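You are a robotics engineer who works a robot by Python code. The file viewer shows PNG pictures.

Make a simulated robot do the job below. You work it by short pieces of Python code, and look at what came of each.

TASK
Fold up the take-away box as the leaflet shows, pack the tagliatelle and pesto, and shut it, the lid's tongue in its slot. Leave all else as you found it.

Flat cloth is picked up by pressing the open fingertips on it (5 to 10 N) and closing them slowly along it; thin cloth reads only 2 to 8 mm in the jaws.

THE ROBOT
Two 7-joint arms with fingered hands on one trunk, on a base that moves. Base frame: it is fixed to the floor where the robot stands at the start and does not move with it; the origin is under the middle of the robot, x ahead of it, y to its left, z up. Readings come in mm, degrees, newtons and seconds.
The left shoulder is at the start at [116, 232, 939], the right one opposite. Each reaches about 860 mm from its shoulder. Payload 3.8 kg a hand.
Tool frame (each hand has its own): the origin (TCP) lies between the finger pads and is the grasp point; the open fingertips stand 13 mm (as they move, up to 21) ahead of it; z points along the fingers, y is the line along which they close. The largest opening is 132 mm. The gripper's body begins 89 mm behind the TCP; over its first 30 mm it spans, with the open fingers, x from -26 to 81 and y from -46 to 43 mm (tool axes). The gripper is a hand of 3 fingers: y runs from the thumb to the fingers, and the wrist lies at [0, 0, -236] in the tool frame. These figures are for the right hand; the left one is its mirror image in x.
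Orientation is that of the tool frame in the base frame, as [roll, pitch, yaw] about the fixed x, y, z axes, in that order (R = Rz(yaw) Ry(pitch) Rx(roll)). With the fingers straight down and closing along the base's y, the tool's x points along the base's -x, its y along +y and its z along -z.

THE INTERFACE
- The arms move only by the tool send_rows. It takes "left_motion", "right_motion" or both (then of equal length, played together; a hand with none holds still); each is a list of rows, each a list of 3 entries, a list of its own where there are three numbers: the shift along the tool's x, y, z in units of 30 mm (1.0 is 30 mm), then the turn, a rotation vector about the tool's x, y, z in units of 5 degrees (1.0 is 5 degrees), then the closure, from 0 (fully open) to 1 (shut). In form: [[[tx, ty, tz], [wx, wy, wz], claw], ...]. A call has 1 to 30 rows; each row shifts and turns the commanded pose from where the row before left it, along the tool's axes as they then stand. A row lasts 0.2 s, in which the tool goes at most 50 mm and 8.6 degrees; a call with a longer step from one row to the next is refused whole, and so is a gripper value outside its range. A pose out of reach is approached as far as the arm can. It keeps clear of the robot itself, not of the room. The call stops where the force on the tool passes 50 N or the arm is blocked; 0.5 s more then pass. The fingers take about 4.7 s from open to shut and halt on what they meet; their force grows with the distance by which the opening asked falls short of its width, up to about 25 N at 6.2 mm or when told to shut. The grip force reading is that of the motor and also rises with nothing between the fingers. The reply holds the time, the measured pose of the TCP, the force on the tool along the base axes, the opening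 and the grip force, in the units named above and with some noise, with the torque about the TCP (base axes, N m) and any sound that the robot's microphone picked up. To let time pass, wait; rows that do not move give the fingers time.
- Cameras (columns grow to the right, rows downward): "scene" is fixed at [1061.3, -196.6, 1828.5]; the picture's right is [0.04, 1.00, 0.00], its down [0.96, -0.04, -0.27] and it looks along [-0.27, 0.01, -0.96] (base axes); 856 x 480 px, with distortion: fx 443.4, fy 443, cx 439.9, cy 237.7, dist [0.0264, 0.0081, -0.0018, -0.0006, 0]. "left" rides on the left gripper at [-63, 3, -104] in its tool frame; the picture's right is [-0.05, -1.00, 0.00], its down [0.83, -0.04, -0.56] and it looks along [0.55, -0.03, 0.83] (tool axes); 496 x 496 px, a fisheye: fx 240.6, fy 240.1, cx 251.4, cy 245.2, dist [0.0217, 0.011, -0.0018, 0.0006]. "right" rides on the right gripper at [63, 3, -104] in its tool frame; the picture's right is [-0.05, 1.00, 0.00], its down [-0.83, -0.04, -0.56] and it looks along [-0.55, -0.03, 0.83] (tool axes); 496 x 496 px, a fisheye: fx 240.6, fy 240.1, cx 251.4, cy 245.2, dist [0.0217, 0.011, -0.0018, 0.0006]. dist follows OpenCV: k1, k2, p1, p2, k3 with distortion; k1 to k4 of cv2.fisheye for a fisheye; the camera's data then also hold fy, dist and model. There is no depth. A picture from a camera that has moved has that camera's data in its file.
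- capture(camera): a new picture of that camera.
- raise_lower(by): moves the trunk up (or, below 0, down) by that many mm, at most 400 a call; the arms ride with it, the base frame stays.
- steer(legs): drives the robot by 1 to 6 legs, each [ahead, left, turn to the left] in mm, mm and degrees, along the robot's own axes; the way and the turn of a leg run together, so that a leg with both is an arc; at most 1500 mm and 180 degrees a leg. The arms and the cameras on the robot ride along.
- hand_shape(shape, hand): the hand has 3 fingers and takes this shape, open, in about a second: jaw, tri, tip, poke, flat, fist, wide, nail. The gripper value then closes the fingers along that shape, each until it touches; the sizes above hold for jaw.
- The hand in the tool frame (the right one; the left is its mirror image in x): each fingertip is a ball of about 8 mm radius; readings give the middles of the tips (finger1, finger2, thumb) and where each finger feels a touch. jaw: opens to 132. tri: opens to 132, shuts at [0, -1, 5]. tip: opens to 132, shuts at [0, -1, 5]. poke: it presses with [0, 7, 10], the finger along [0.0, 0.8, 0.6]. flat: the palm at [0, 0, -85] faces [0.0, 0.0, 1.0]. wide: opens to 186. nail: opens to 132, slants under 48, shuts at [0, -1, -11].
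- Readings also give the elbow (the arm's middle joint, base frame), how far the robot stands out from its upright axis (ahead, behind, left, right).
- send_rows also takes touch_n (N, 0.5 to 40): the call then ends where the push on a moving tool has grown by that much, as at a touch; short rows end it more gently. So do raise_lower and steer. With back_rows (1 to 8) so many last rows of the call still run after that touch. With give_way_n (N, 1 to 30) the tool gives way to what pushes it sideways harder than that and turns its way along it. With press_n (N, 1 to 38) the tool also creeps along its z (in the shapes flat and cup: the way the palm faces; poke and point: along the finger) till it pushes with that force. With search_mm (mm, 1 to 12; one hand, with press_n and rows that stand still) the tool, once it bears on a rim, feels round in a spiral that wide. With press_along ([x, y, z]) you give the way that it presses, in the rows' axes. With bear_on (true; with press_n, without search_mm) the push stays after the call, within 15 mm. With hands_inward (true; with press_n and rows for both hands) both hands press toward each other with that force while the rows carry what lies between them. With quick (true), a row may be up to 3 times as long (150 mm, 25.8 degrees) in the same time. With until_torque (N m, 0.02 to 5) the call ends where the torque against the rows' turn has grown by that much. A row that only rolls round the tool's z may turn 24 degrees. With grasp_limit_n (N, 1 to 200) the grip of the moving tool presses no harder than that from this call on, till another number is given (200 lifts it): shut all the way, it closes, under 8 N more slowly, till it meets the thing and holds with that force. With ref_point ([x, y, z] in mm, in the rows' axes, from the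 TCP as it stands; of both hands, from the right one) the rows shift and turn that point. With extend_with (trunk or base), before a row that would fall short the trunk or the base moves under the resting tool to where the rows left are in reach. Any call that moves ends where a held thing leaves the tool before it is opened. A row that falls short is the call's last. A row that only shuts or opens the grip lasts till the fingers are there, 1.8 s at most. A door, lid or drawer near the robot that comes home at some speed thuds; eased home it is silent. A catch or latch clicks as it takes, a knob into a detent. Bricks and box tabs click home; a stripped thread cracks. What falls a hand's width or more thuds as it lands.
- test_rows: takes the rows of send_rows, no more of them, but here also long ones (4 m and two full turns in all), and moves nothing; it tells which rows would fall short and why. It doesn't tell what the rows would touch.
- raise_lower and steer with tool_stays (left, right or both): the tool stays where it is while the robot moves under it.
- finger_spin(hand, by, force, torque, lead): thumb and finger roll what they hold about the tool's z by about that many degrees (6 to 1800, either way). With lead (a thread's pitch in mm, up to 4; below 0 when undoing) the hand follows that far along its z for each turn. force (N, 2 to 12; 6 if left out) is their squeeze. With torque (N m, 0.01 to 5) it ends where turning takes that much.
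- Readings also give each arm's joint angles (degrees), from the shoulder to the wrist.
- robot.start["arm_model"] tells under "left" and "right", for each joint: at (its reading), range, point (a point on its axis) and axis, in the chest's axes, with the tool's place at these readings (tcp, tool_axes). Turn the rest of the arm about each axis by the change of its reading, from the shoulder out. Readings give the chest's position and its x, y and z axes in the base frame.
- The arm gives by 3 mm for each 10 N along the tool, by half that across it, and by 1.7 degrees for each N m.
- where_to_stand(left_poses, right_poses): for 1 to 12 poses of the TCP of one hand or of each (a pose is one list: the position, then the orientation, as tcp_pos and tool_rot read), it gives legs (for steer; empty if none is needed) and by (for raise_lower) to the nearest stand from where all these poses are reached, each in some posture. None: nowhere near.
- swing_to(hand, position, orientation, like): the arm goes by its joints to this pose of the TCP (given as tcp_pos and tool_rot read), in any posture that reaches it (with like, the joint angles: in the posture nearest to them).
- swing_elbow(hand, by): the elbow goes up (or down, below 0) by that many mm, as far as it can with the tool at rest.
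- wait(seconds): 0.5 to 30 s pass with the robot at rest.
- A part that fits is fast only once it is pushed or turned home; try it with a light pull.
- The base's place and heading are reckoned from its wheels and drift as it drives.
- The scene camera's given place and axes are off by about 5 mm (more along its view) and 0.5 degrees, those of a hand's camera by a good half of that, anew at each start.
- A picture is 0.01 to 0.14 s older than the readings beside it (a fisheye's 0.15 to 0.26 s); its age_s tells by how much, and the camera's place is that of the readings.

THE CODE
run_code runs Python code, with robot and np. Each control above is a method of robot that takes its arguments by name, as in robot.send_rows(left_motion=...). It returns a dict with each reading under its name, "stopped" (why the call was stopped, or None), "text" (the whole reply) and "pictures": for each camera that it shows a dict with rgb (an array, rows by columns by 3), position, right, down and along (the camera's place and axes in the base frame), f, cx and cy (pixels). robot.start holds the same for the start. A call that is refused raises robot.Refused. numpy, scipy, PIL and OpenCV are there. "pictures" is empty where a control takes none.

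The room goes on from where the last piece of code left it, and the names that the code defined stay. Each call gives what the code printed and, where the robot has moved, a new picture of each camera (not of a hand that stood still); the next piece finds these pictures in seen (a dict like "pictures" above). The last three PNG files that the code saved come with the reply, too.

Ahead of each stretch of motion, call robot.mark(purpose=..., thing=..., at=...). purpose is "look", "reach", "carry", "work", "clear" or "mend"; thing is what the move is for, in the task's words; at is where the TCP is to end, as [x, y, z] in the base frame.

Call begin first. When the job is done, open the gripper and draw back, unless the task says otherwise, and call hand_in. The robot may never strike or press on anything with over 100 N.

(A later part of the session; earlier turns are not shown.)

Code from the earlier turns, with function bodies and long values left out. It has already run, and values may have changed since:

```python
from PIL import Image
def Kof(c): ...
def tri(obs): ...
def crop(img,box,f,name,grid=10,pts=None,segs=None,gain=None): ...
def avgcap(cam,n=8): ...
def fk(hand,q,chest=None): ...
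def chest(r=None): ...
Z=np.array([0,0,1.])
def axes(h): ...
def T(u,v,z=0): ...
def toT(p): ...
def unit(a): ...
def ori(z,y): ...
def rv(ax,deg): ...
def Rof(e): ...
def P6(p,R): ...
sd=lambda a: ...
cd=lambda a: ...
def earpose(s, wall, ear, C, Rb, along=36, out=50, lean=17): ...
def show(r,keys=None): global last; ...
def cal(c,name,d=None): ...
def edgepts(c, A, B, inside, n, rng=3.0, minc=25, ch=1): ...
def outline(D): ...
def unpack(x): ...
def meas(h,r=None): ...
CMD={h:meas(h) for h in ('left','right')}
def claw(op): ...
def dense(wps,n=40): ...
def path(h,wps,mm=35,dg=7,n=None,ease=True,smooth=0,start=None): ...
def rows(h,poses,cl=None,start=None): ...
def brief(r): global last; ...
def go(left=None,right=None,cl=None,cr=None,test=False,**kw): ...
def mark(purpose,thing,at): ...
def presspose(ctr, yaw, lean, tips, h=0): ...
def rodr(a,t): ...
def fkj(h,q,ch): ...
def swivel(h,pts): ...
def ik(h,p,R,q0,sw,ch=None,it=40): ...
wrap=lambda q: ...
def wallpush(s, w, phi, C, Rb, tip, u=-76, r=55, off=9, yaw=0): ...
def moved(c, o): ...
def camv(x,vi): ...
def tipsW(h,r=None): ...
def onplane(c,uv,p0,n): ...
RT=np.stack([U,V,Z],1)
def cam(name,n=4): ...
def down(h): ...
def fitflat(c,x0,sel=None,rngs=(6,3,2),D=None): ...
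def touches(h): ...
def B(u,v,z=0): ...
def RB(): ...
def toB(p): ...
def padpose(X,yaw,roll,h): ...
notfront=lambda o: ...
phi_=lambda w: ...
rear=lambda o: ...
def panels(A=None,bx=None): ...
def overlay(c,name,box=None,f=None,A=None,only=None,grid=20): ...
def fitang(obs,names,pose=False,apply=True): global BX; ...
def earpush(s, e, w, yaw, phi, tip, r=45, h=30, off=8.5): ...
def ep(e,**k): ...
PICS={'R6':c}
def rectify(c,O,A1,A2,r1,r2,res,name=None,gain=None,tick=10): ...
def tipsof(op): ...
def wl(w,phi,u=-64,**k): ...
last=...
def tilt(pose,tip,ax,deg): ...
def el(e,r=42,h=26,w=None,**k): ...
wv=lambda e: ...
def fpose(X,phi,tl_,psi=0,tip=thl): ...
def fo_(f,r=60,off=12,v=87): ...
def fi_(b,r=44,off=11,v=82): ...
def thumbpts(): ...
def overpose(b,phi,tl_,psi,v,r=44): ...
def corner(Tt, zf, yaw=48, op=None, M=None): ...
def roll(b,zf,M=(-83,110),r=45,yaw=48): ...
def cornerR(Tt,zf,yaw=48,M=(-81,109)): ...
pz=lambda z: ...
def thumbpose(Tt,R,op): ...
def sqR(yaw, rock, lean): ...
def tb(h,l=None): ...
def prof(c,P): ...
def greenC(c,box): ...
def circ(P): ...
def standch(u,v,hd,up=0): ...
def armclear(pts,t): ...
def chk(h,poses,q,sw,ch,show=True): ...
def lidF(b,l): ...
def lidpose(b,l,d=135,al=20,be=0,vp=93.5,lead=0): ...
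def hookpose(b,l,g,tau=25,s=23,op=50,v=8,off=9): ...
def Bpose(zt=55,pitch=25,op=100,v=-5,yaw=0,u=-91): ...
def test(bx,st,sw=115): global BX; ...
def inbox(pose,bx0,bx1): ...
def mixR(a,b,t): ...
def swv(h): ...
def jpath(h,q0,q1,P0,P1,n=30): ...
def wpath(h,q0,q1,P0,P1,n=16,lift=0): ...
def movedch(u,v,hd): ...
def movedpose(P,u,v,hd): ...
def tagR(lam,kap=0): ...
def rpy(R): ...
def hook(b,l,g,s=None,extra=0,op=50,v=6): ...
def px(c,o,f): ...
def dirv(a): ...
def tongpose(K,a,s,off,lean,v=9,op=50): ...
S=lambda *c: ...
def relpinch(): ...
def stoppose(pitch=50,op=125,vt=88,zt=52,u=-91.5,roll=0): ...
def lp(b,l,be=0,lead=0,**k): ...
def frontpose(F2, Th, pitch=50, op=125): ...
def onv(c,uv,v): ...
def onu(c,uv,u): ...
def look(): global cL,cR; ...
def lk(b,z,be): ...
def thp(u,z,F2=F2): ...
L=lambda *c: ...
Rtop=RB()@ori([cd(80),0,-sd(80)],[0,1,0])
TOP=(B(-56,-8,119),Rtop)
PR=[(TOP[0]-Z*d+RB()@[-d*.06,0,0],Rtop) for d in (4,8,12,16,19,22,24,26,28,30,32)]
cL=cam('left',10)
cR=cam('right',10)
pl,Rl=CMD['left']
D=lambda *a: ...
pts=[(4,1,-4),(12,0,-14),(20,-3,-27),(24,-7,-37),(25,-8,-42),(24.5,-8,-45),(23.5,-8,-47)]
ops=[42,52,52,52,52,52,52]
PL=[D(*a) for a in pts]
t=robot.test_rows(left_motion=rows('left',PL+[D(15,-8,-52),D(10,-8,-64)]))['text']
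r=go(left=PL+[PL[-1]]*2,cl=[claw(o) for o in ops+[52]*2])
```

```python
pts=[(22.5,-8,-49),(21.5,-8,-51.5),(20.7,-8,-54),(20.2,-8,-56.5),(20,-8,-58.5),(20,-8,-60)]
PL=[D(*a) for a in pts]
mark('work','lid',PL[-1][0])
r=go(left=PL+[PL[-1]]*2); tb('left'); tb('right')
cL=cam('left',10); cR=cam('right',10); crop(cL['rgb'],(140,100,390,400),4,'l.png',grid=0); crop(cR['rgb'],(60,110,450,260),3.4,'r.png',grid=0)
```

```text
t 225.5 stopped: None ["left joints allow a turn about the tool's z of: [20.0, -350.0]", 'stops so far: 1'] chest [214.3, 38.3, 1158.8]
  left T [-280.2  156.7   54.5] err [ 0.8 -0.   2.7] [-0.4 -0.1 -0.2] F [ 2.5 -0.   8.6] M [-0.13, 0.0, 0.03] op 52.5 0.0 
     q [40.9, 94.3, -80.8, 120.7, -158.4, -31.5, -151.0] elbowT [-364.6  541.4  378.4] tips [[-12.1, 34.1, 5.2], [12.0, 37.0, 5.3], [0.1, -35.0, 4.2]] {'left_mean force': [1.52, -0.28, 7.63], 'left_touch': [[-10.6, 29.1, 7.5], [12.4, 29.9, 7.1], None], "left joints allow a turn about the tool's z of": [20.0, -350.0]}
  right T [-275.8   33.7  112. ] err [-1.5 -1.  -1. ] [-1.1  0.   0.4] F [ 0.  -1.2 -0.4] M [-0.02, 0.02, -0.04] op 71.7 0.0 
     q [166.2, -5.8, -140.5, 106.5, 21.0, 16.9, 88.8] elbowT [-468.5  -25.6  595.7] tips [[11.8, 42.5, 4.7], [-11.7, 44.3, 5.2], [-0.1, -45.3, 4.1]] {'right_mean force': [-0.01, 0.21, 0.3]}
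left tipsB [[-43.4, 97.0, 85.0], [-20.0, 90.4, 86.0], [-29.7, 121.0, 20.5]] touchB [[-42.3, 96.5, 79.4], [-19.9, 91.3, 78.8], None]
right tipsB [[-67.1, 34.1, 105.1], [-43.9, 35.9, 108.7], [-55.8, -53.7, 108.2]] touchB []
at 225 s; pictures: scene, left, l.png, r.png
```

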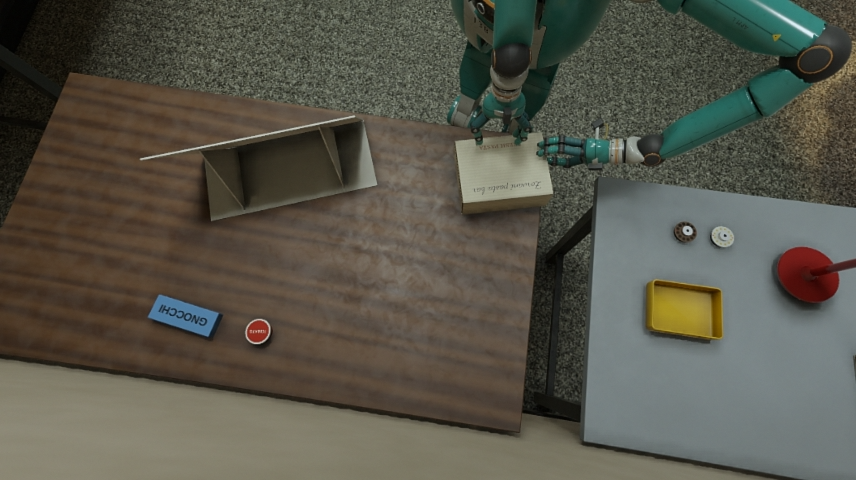

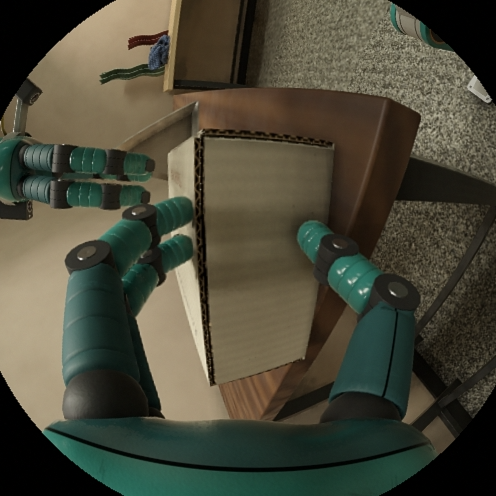

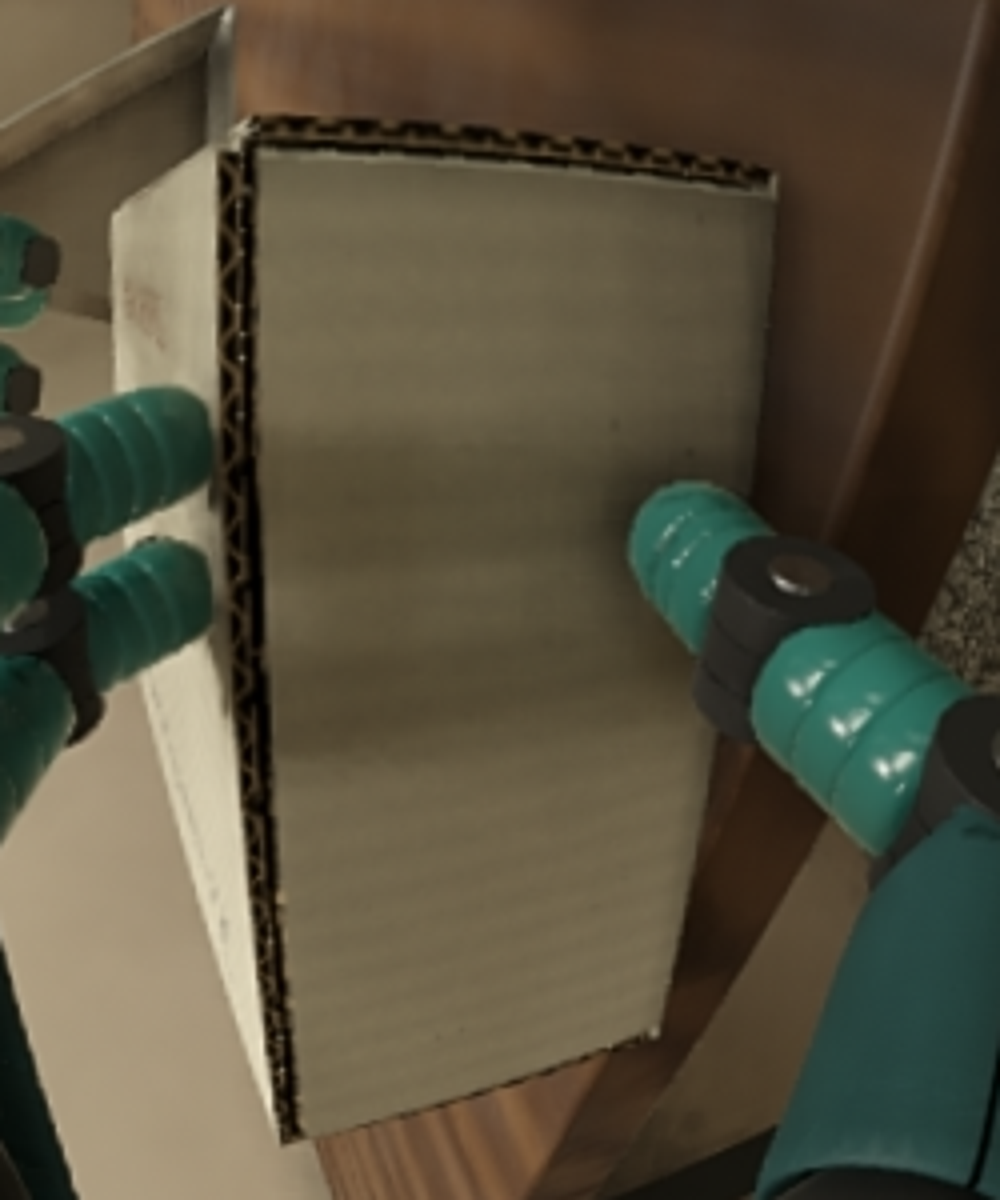

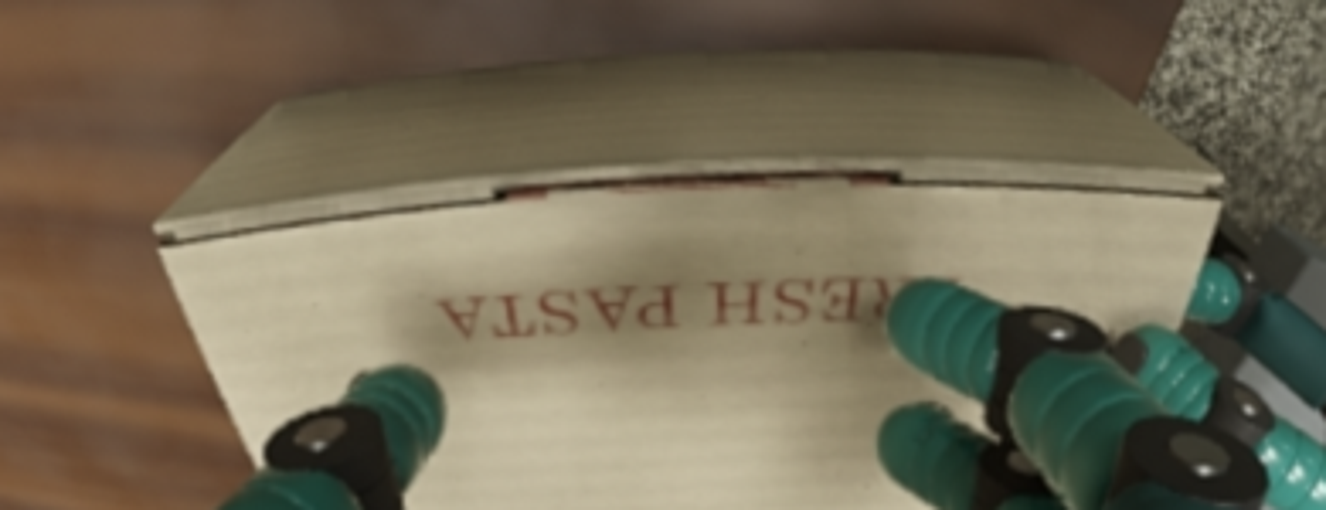

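```python
pl,Rl=CMD['left']; D=lambda *a:(pl+RB()@np.array(a,float),Rl)
N=10; s=np.clip((np.arange(1,N+1)-2)/(N-2),0,1); s=s*s*(3-2*s)
PL=[D(14*k,-46*k,0) for k in s]
p0,R0=CMD['right']; Rend=RT@ori([cd(78),0,-sd(78)],[-sd(10),cd(10),0])
END=(T(-275,-110,185),Rend)
PR=path('right',[(p0+RT@[8,-45,35],mixR(R0,Rend,.4)),END],n=N,smooth=1)
chk('right',[END],np.array(last['right_joint angles']),swv('right')-10,chest())
t=robot.test_rows(left_motion=rows('left',PL),right_motion=rows('right',PR))['text']; print(t)
assert 'every row' in t
mark('mend','take-away box',PL[-1][0])
r=go(left=PL,right=PR,cr=[claw(o) for o in np.clip(np.linspace(60,140,N),72,132)]); tb('left')
```

```text
right [-275. -110.  185.] q [ 167   19 -149  121  -12   16  104] e 0.001 d 358 elb [-483. -148.  667.] wr [-324. -110.  416.] clr 137
every row is in reach
left fingertips at the last pose, as now bent (base frame): [[588.0, 21.0, 864.0], [611.0, 16.0, 864.0], [600.0, 46.0, 800.0]]
right fingertips at the last pose, as now bent (base frame): [[527.0, -137.0, 960.0], [551.0, -136.0, 965.0], [537.0, -225.0, 968.0]]
t 228.3 stopped: None ["left joints allow a turn about the tool's z of: [30.0, -350.0]", "right joints allow a turn about the tool's z of: [50.0, -330.0]", 'stops so far: 1'] chest [214.7, 37.8, 1158.2]
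  left T [-254.6  116.1   54.9] err [1.2 0.4 3.1] [-0.5 -0.4 -0.2] F [-2.6  3.3  8.6] M [-0.22, -0.09, 0.04] op 52.3 0.0 
     q [46.8, 88.9, -80.8, 119.2, -160.3, -26.0, -145.1] elbowT [-342.5  526.4  357. ] tips [[-12.1, 34.1, 5.2], [12.2, 34.0, 4.5], [0.1, -35.0, 4.2]] {'left_touch': [[-11.2, 27.3, 6.9], [12.3, 28.9, 6.5], [4.2, -36.8, 12.5]], "left joints allow a turn about the tool's z of": [30.0, -350.0]}
  right T [-274.7 -110.5  186.9] err [ 0.3 -0.5  1.9] [-0.7 -0.2  0.5] F [0.3 0.3 0.2] M [0.01, -0.03, -0.04] op 130.0 0.1 
     q [165.5, 21.3, -147.0, 120.9, -24.5, 17.5, 115.4] elbowT [-482.7 -161.5  667.1] tips [[12.3, 74.1, 5.1], [-12.0, 73.8, 5.0], [-0.1, -75.3, 2.9]] {"right joints allow a turn about the tool's z of": [50.0, -330.0]}
left tipsB [[-29.0, 51.5, 85.4], [-5.2, 46.6, 84.0], [-15.0, 75.2, 20.9]] touchB [[-28.3, 52.2, 78.4], [-5.4, 46.6, 78.6], [-12.9, 67.5, 15.9]]
at 228 s; pictures: scene, right, left
```

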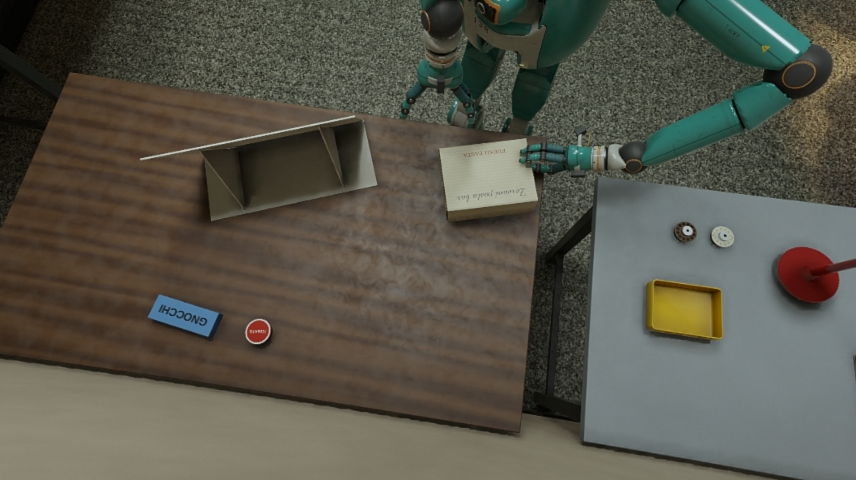

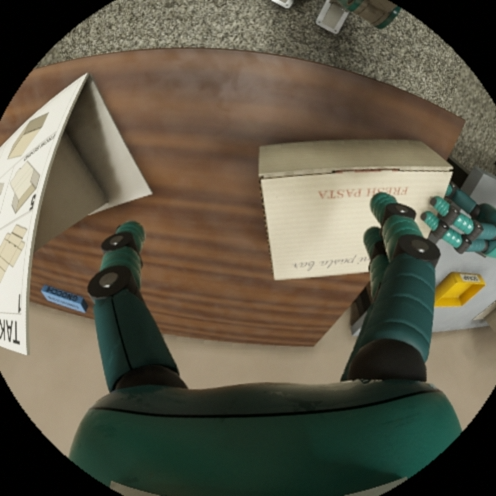

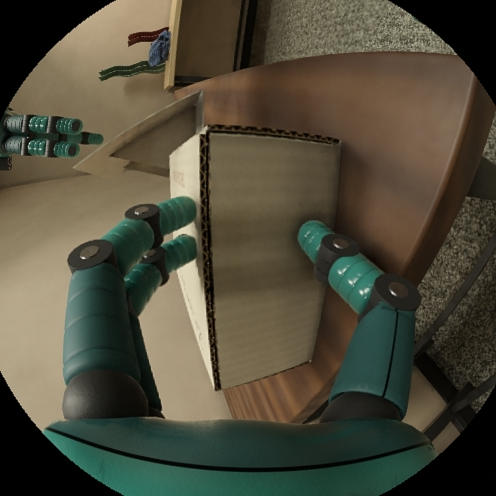

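```python
pl,Rl=CMD['left']; D=lambda *a:(pl+RB()@np.array(a,float),Rl)
pts=[(0,1.5,3),(0,3,9),(0,5,18),(2,12,32),(6,28,52),(12,50,74),(18,72,92),(22,88,104),(24,94,108)]
PL=[D(*a) for a in pts]; ops=[52,52,52,52,70,90,110,125,132]
for (p,R),o in zip(PL,ops): print(toT(tipsof(o)@R.T+p).round(0).tolist())
t=robot.test_rows(left_motion=rows('left',PL))['text']; print(t)
assert 'every row' in t
mark('clear','take-away box',PL[-1][0])
r=go(left=PL+[PL[-1]],cl=[claw(o) for o in ops+[132]])
cL=cam('left',12); cR=cam('right',12); cS=cam('scene',10); PICS['Lend']=cL; PICS['Rend']=cR; PICS['Send']=cS
crop(cR['rgb'],(245,125,470,290),5,'r.png',grid=0); crop(cL['rgb'],(230,90,430,330),4.5,'l.png',grid=0)
s0=robot.start['pictures']['scene']['rgb']; Image.fromarray(np.vstack([s0,cS['rgb'].astype(np.uint8)])).resize((1284,1440)).save('s.png')
```

```text
[[-242.0, 100.0, 84.0], [-266.0, 99.0, 85.0], [-259.0, 127.0, 21.0]]
[[-242.0, 102.0, 90.0], [-266.0, 101.0, 91.0], [-259.0, 128.0, 27.0]]
[[-243.0, 104.0, 99.0], [-266.0, 103.0, 100.0], [-260.0, 130.0, 36.0]]
[[-242.0, 111.0, 113.0], [-266.0, 110.0, 114.0], [-260.0, 137.0, 50.0]]
[[-242.0, 124.0, 141.0], [-266.0, 123.0, 143.0], [-260.0, 157.0, 61.0]]
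[[-241.0, 143.0, 172.0], [-265.0, 142.0, 174.0], [-261.0, 184.0, 74.0]]
[[-240.0, 162.0, 199.0], [-264.0, 161.0, 201.0], [-261.0, 210.0, 83.0]]
[[-239.0, 176.0, 218.0], [-263.0, 175.0, 220.0], [-262.0, 230.0, 88.0]]
[[-239.0, 181.0, 225.0], [-263.0, 180.0, 227.0], [-262.0, 237.0, 89.0]]
every row is in reach
left fingertips at the last pose, as now bent (base frame): [[606.0, 116.0, 972.0], [630.0, 112.0, 971.0], [618.0, 142.0, 908.0]]
t 230.8 stopped: None ["left joints allow a turn about the tool's z of: [30.0, -310.0]", 'stops so far: 1'] chest [215.2, 37.5, 1158.2]
  left T [-259.2  214.3  160.9] err [-2.9  1.6  1.1] [-0.  -0.  -0.2] F [-0.7  0.9  0.2] M [-0.04, 0.01, -0.03] op 132.0 0.0 
     q [48.1, 114.3, -80.3, 124.1, -163.9, -45.1, -135.1] elbowT [-414.4  545.5  477.9] tips [[-12.3, 74.2, 4.7], [12.3, 73.1, 5.0], [-0.2, -75.9, 4.0]] {"left joints allow a turn about the tool's z of": [30.0, -310.0]}
  right T [-274.3 -110.6  186.8] err [ 0.7 -0.6  1.8] [-0.7 -0.1  0.5] F [0.8 0.3 0. ] M [0.03, 0.03, 0.01] op 130.0 0.0 
     q [165.6, 21.3, -147.0, 120.9, -24.5, 17.5, 115.3] elbowT [-482.7 -161.5  667.1] tips [[12.3, 74.1, 5.1], [-12.0, 73.8, 5.0], [-0.1, -75.3, 2.9]] {}
at 231 s; pictures: scene, left, r.png, l.png, s.png
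```

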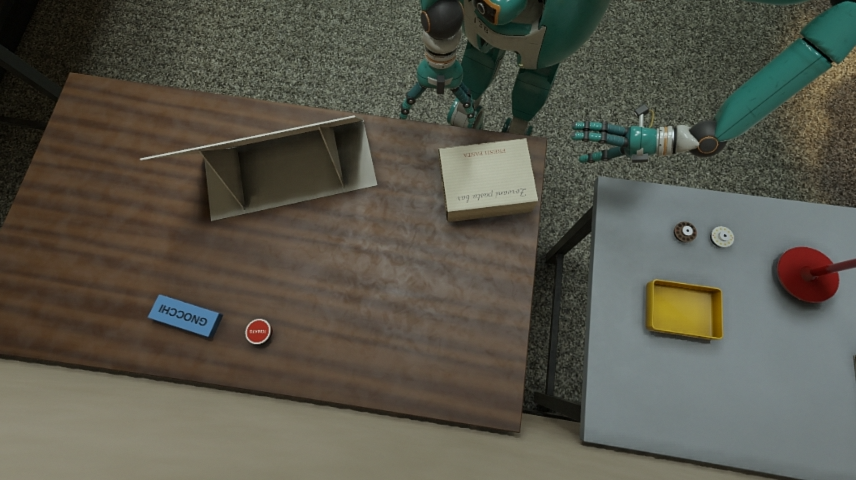

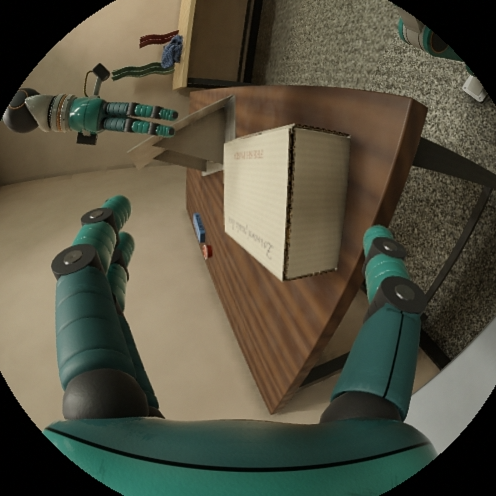

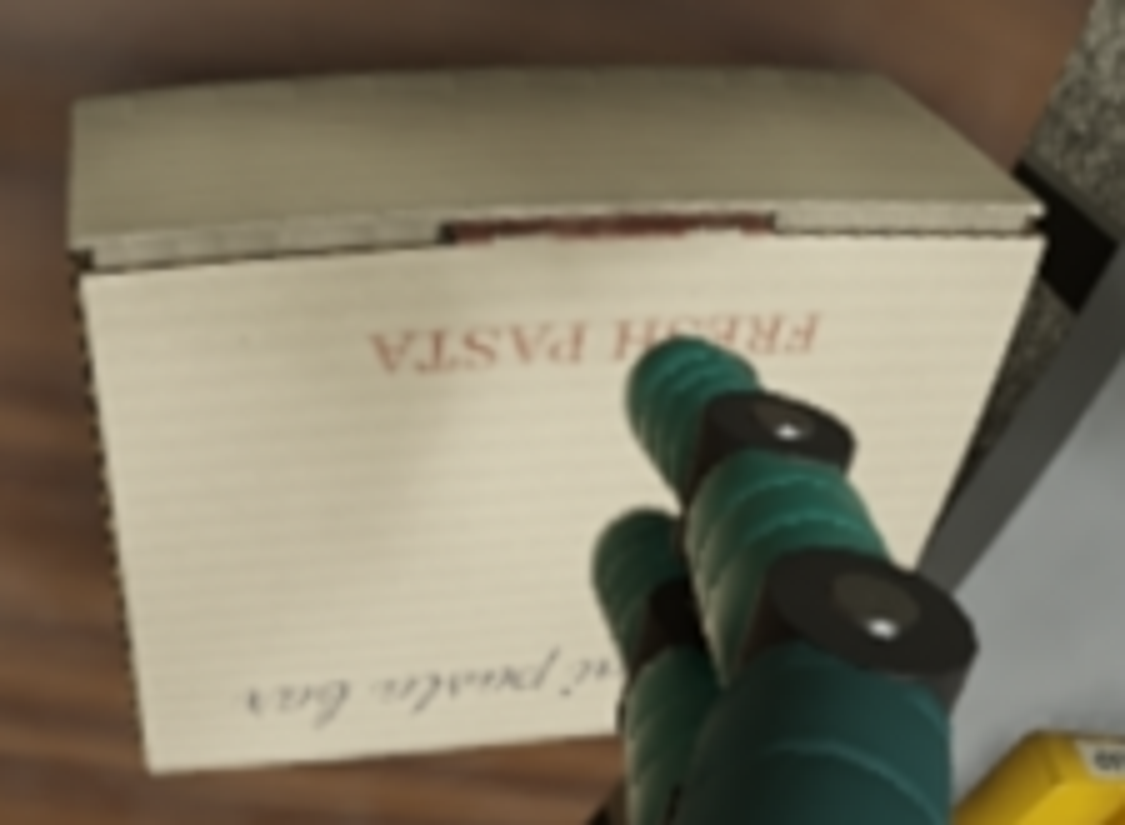

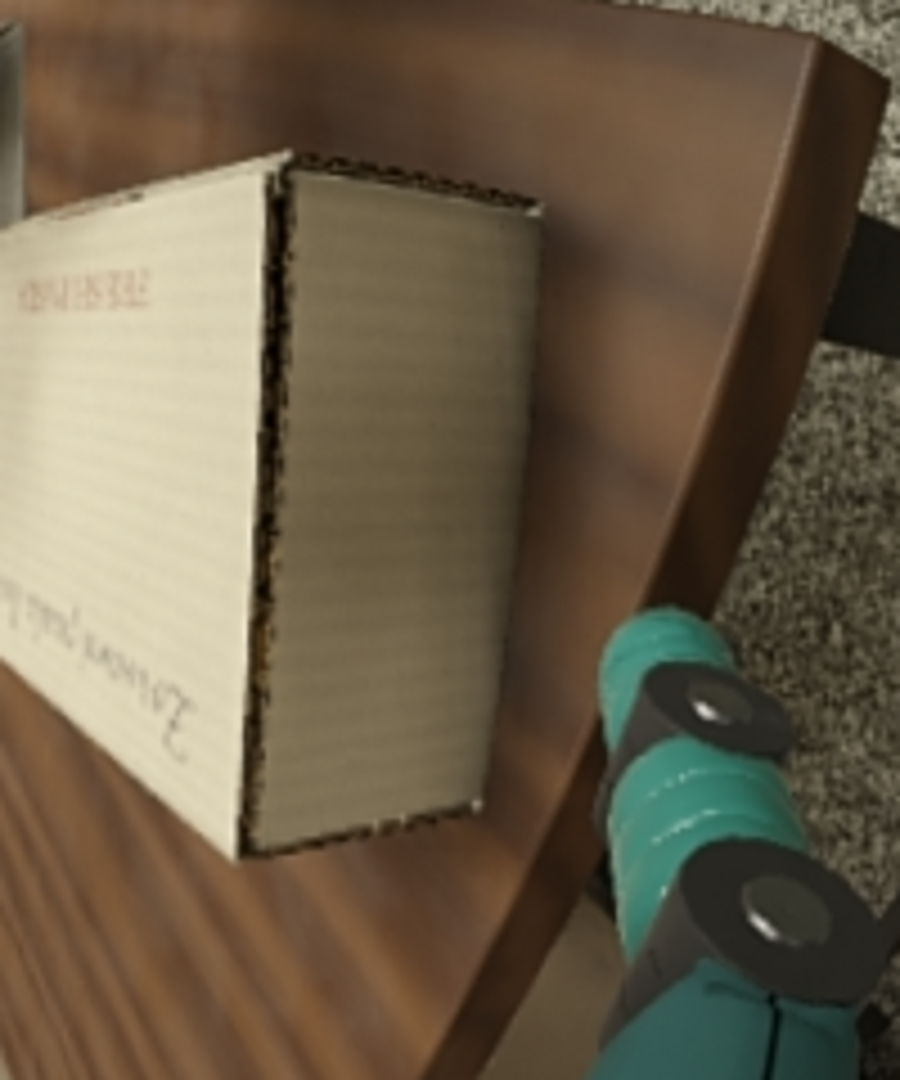

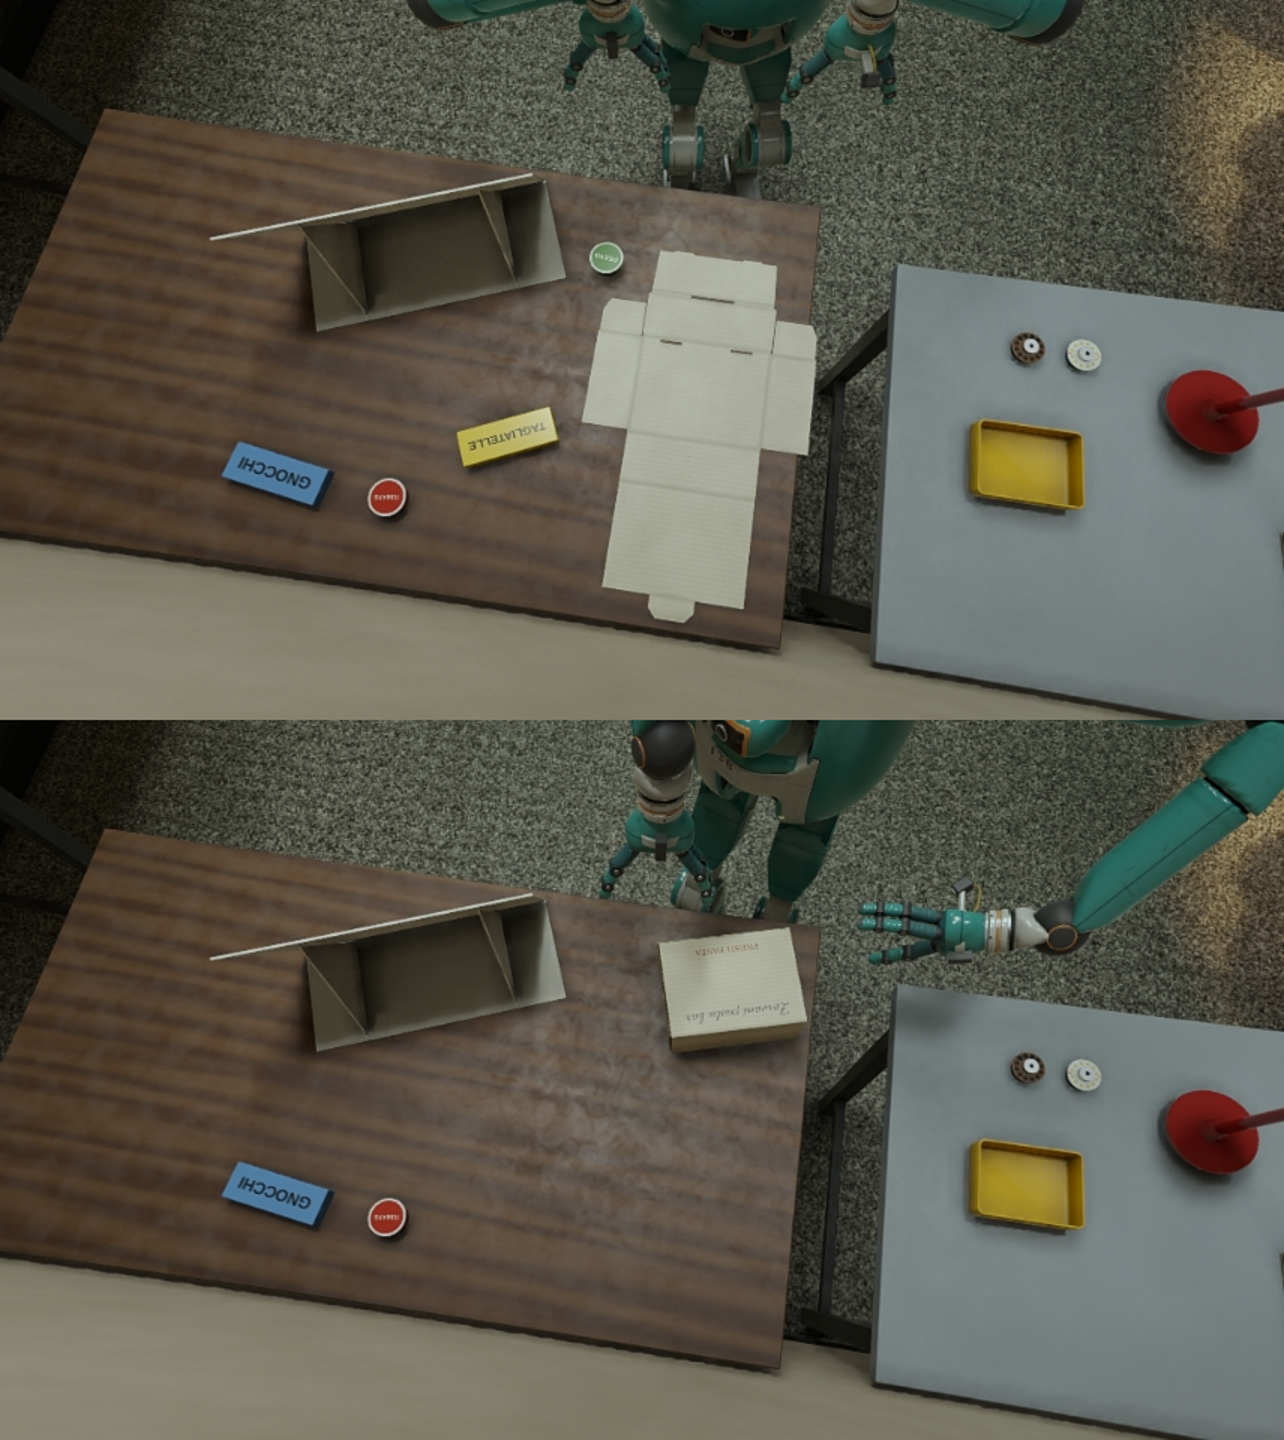

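```python
r=robot.wait(seconds=5); brief(r)
cL2=cam('left',12); cR2=cam('right',12)
a=np.vstack([cR['rgb'][160:195,250:460],cR2['rgb'][160:195,250:460]]).astype(np.uint8); Image.fromarray(a).resize((1260,420),Image.BICUBIC).save('r.png')
a=np.hstack([cL['rgb'][115:200,265:320],cL2['rgb'][115:200,265:320]]).astype(np.uint8); Image.fromarray(a).resize((1100,850),Image.BICUBIC).save('l.png')
for c in (cL,cL2): print(c['rgb'][132:150,284:299].mean((0,2)).round(0))
```

```text
t 235.8 stopped: None ['stops so far: 1'] chest [214.3, 37.6, 1159.3]
  left T [-259.1  214.2  160.6] err [-2.8  1.5  0.8] [-0.  -0.  -0.2] F [-0.5 -0.5 -0.7] M [-0.01, 0.0, 0.01] op 131.7 0.0 
     q [48.1, 114.2, -80.3, 124.0, -163.9, -45.1, -135.1] elbowT [-414.4  545.5  477.9] tips [[-12.0, 74.2, 5.8], [12.1, 74.1, 6.6], [-0.1, -75.4, 4.0]] {'left_mean force': [-0.03, -0.08, -0.07]}
  right T [-274.3 -110.6  186.6] err [ 0.7 -0.6  1.6] [-0.7 -0.1  0.5] F [-0.6 -0.2 -0.4] M [-0.01, 0.01, 0.02] op 130.0 0.1 
     q [165.5, 21.3, -147.0, 120.9, -24.5, 17.5, 115.3] elbowT [-482.7 -161.5  667.1] tips [[12.3, 74.1, 5.1], [-12.0, 73.8, 5.0], [-0.1, -75.3, 2.9]] {'right_mean force': [0.07, -0.07, 0.03]}
[198. 198. 201. 205. 158.  57.  36.  23.  13.  34.  61.  83. 103. 103. 101.]
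[197. 198. 203. 203. 127.  43.  34.  18.  14.  40.  62.  90. 103. 102. 100.]
at 236 s; pictures: scene, r.png, l.png
```

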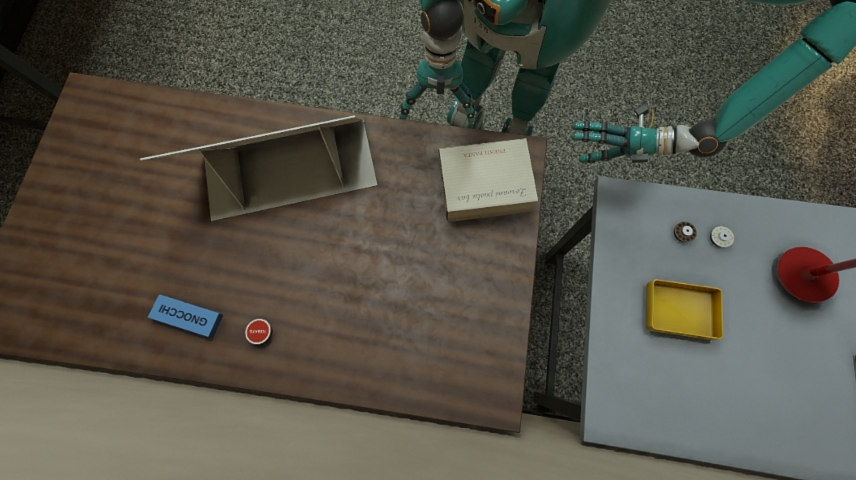

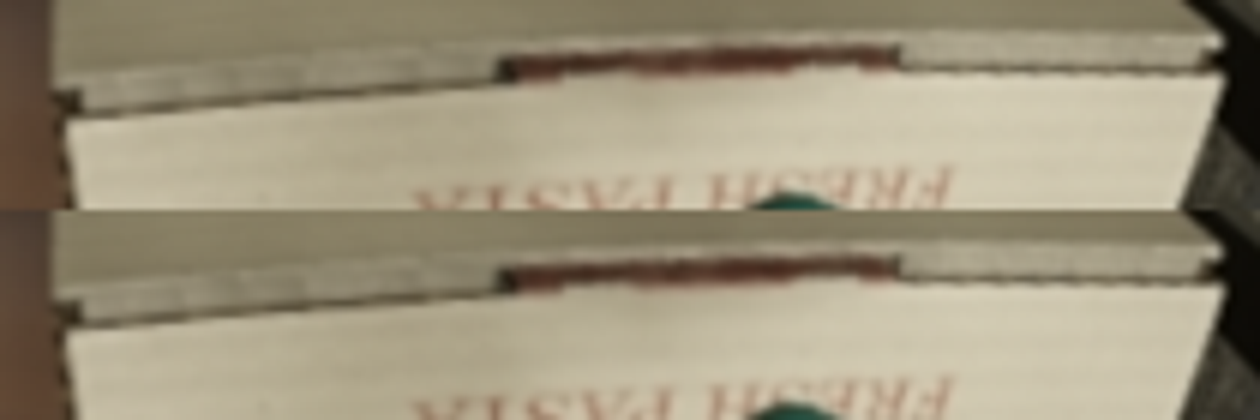

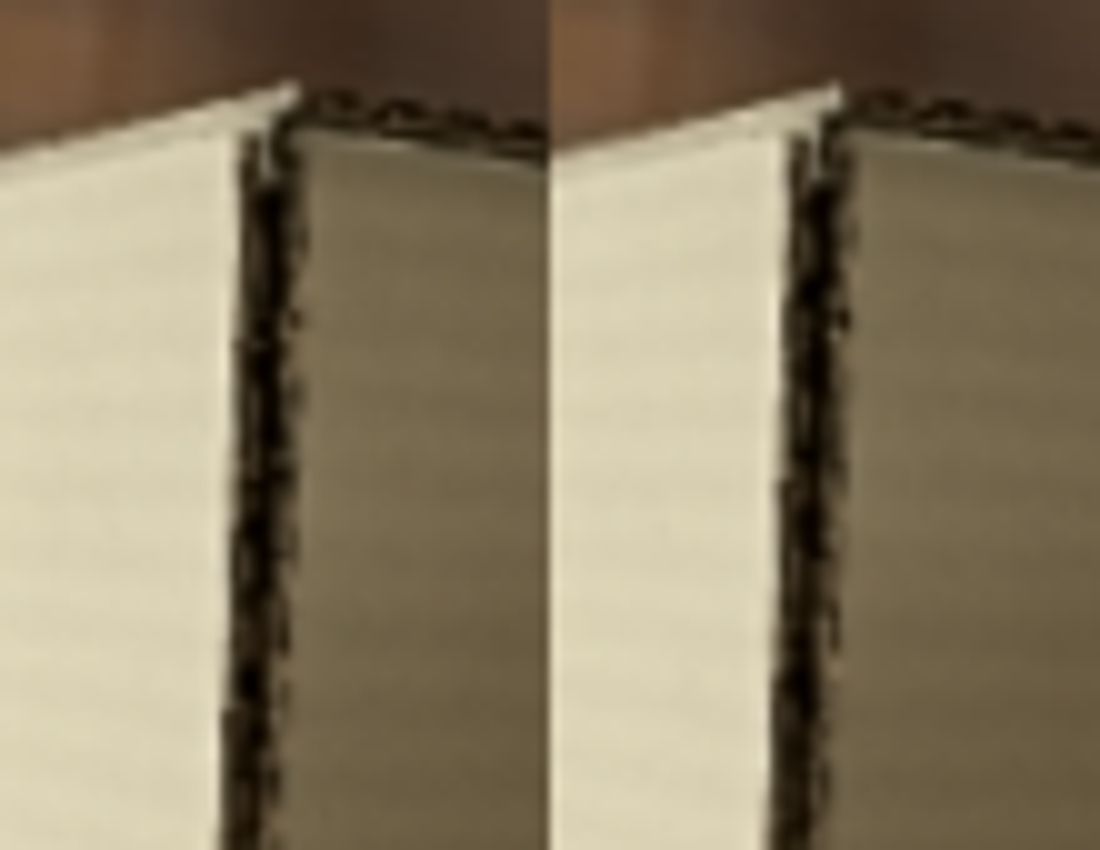

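Request:
hand_in()

```text
Handed in.
```

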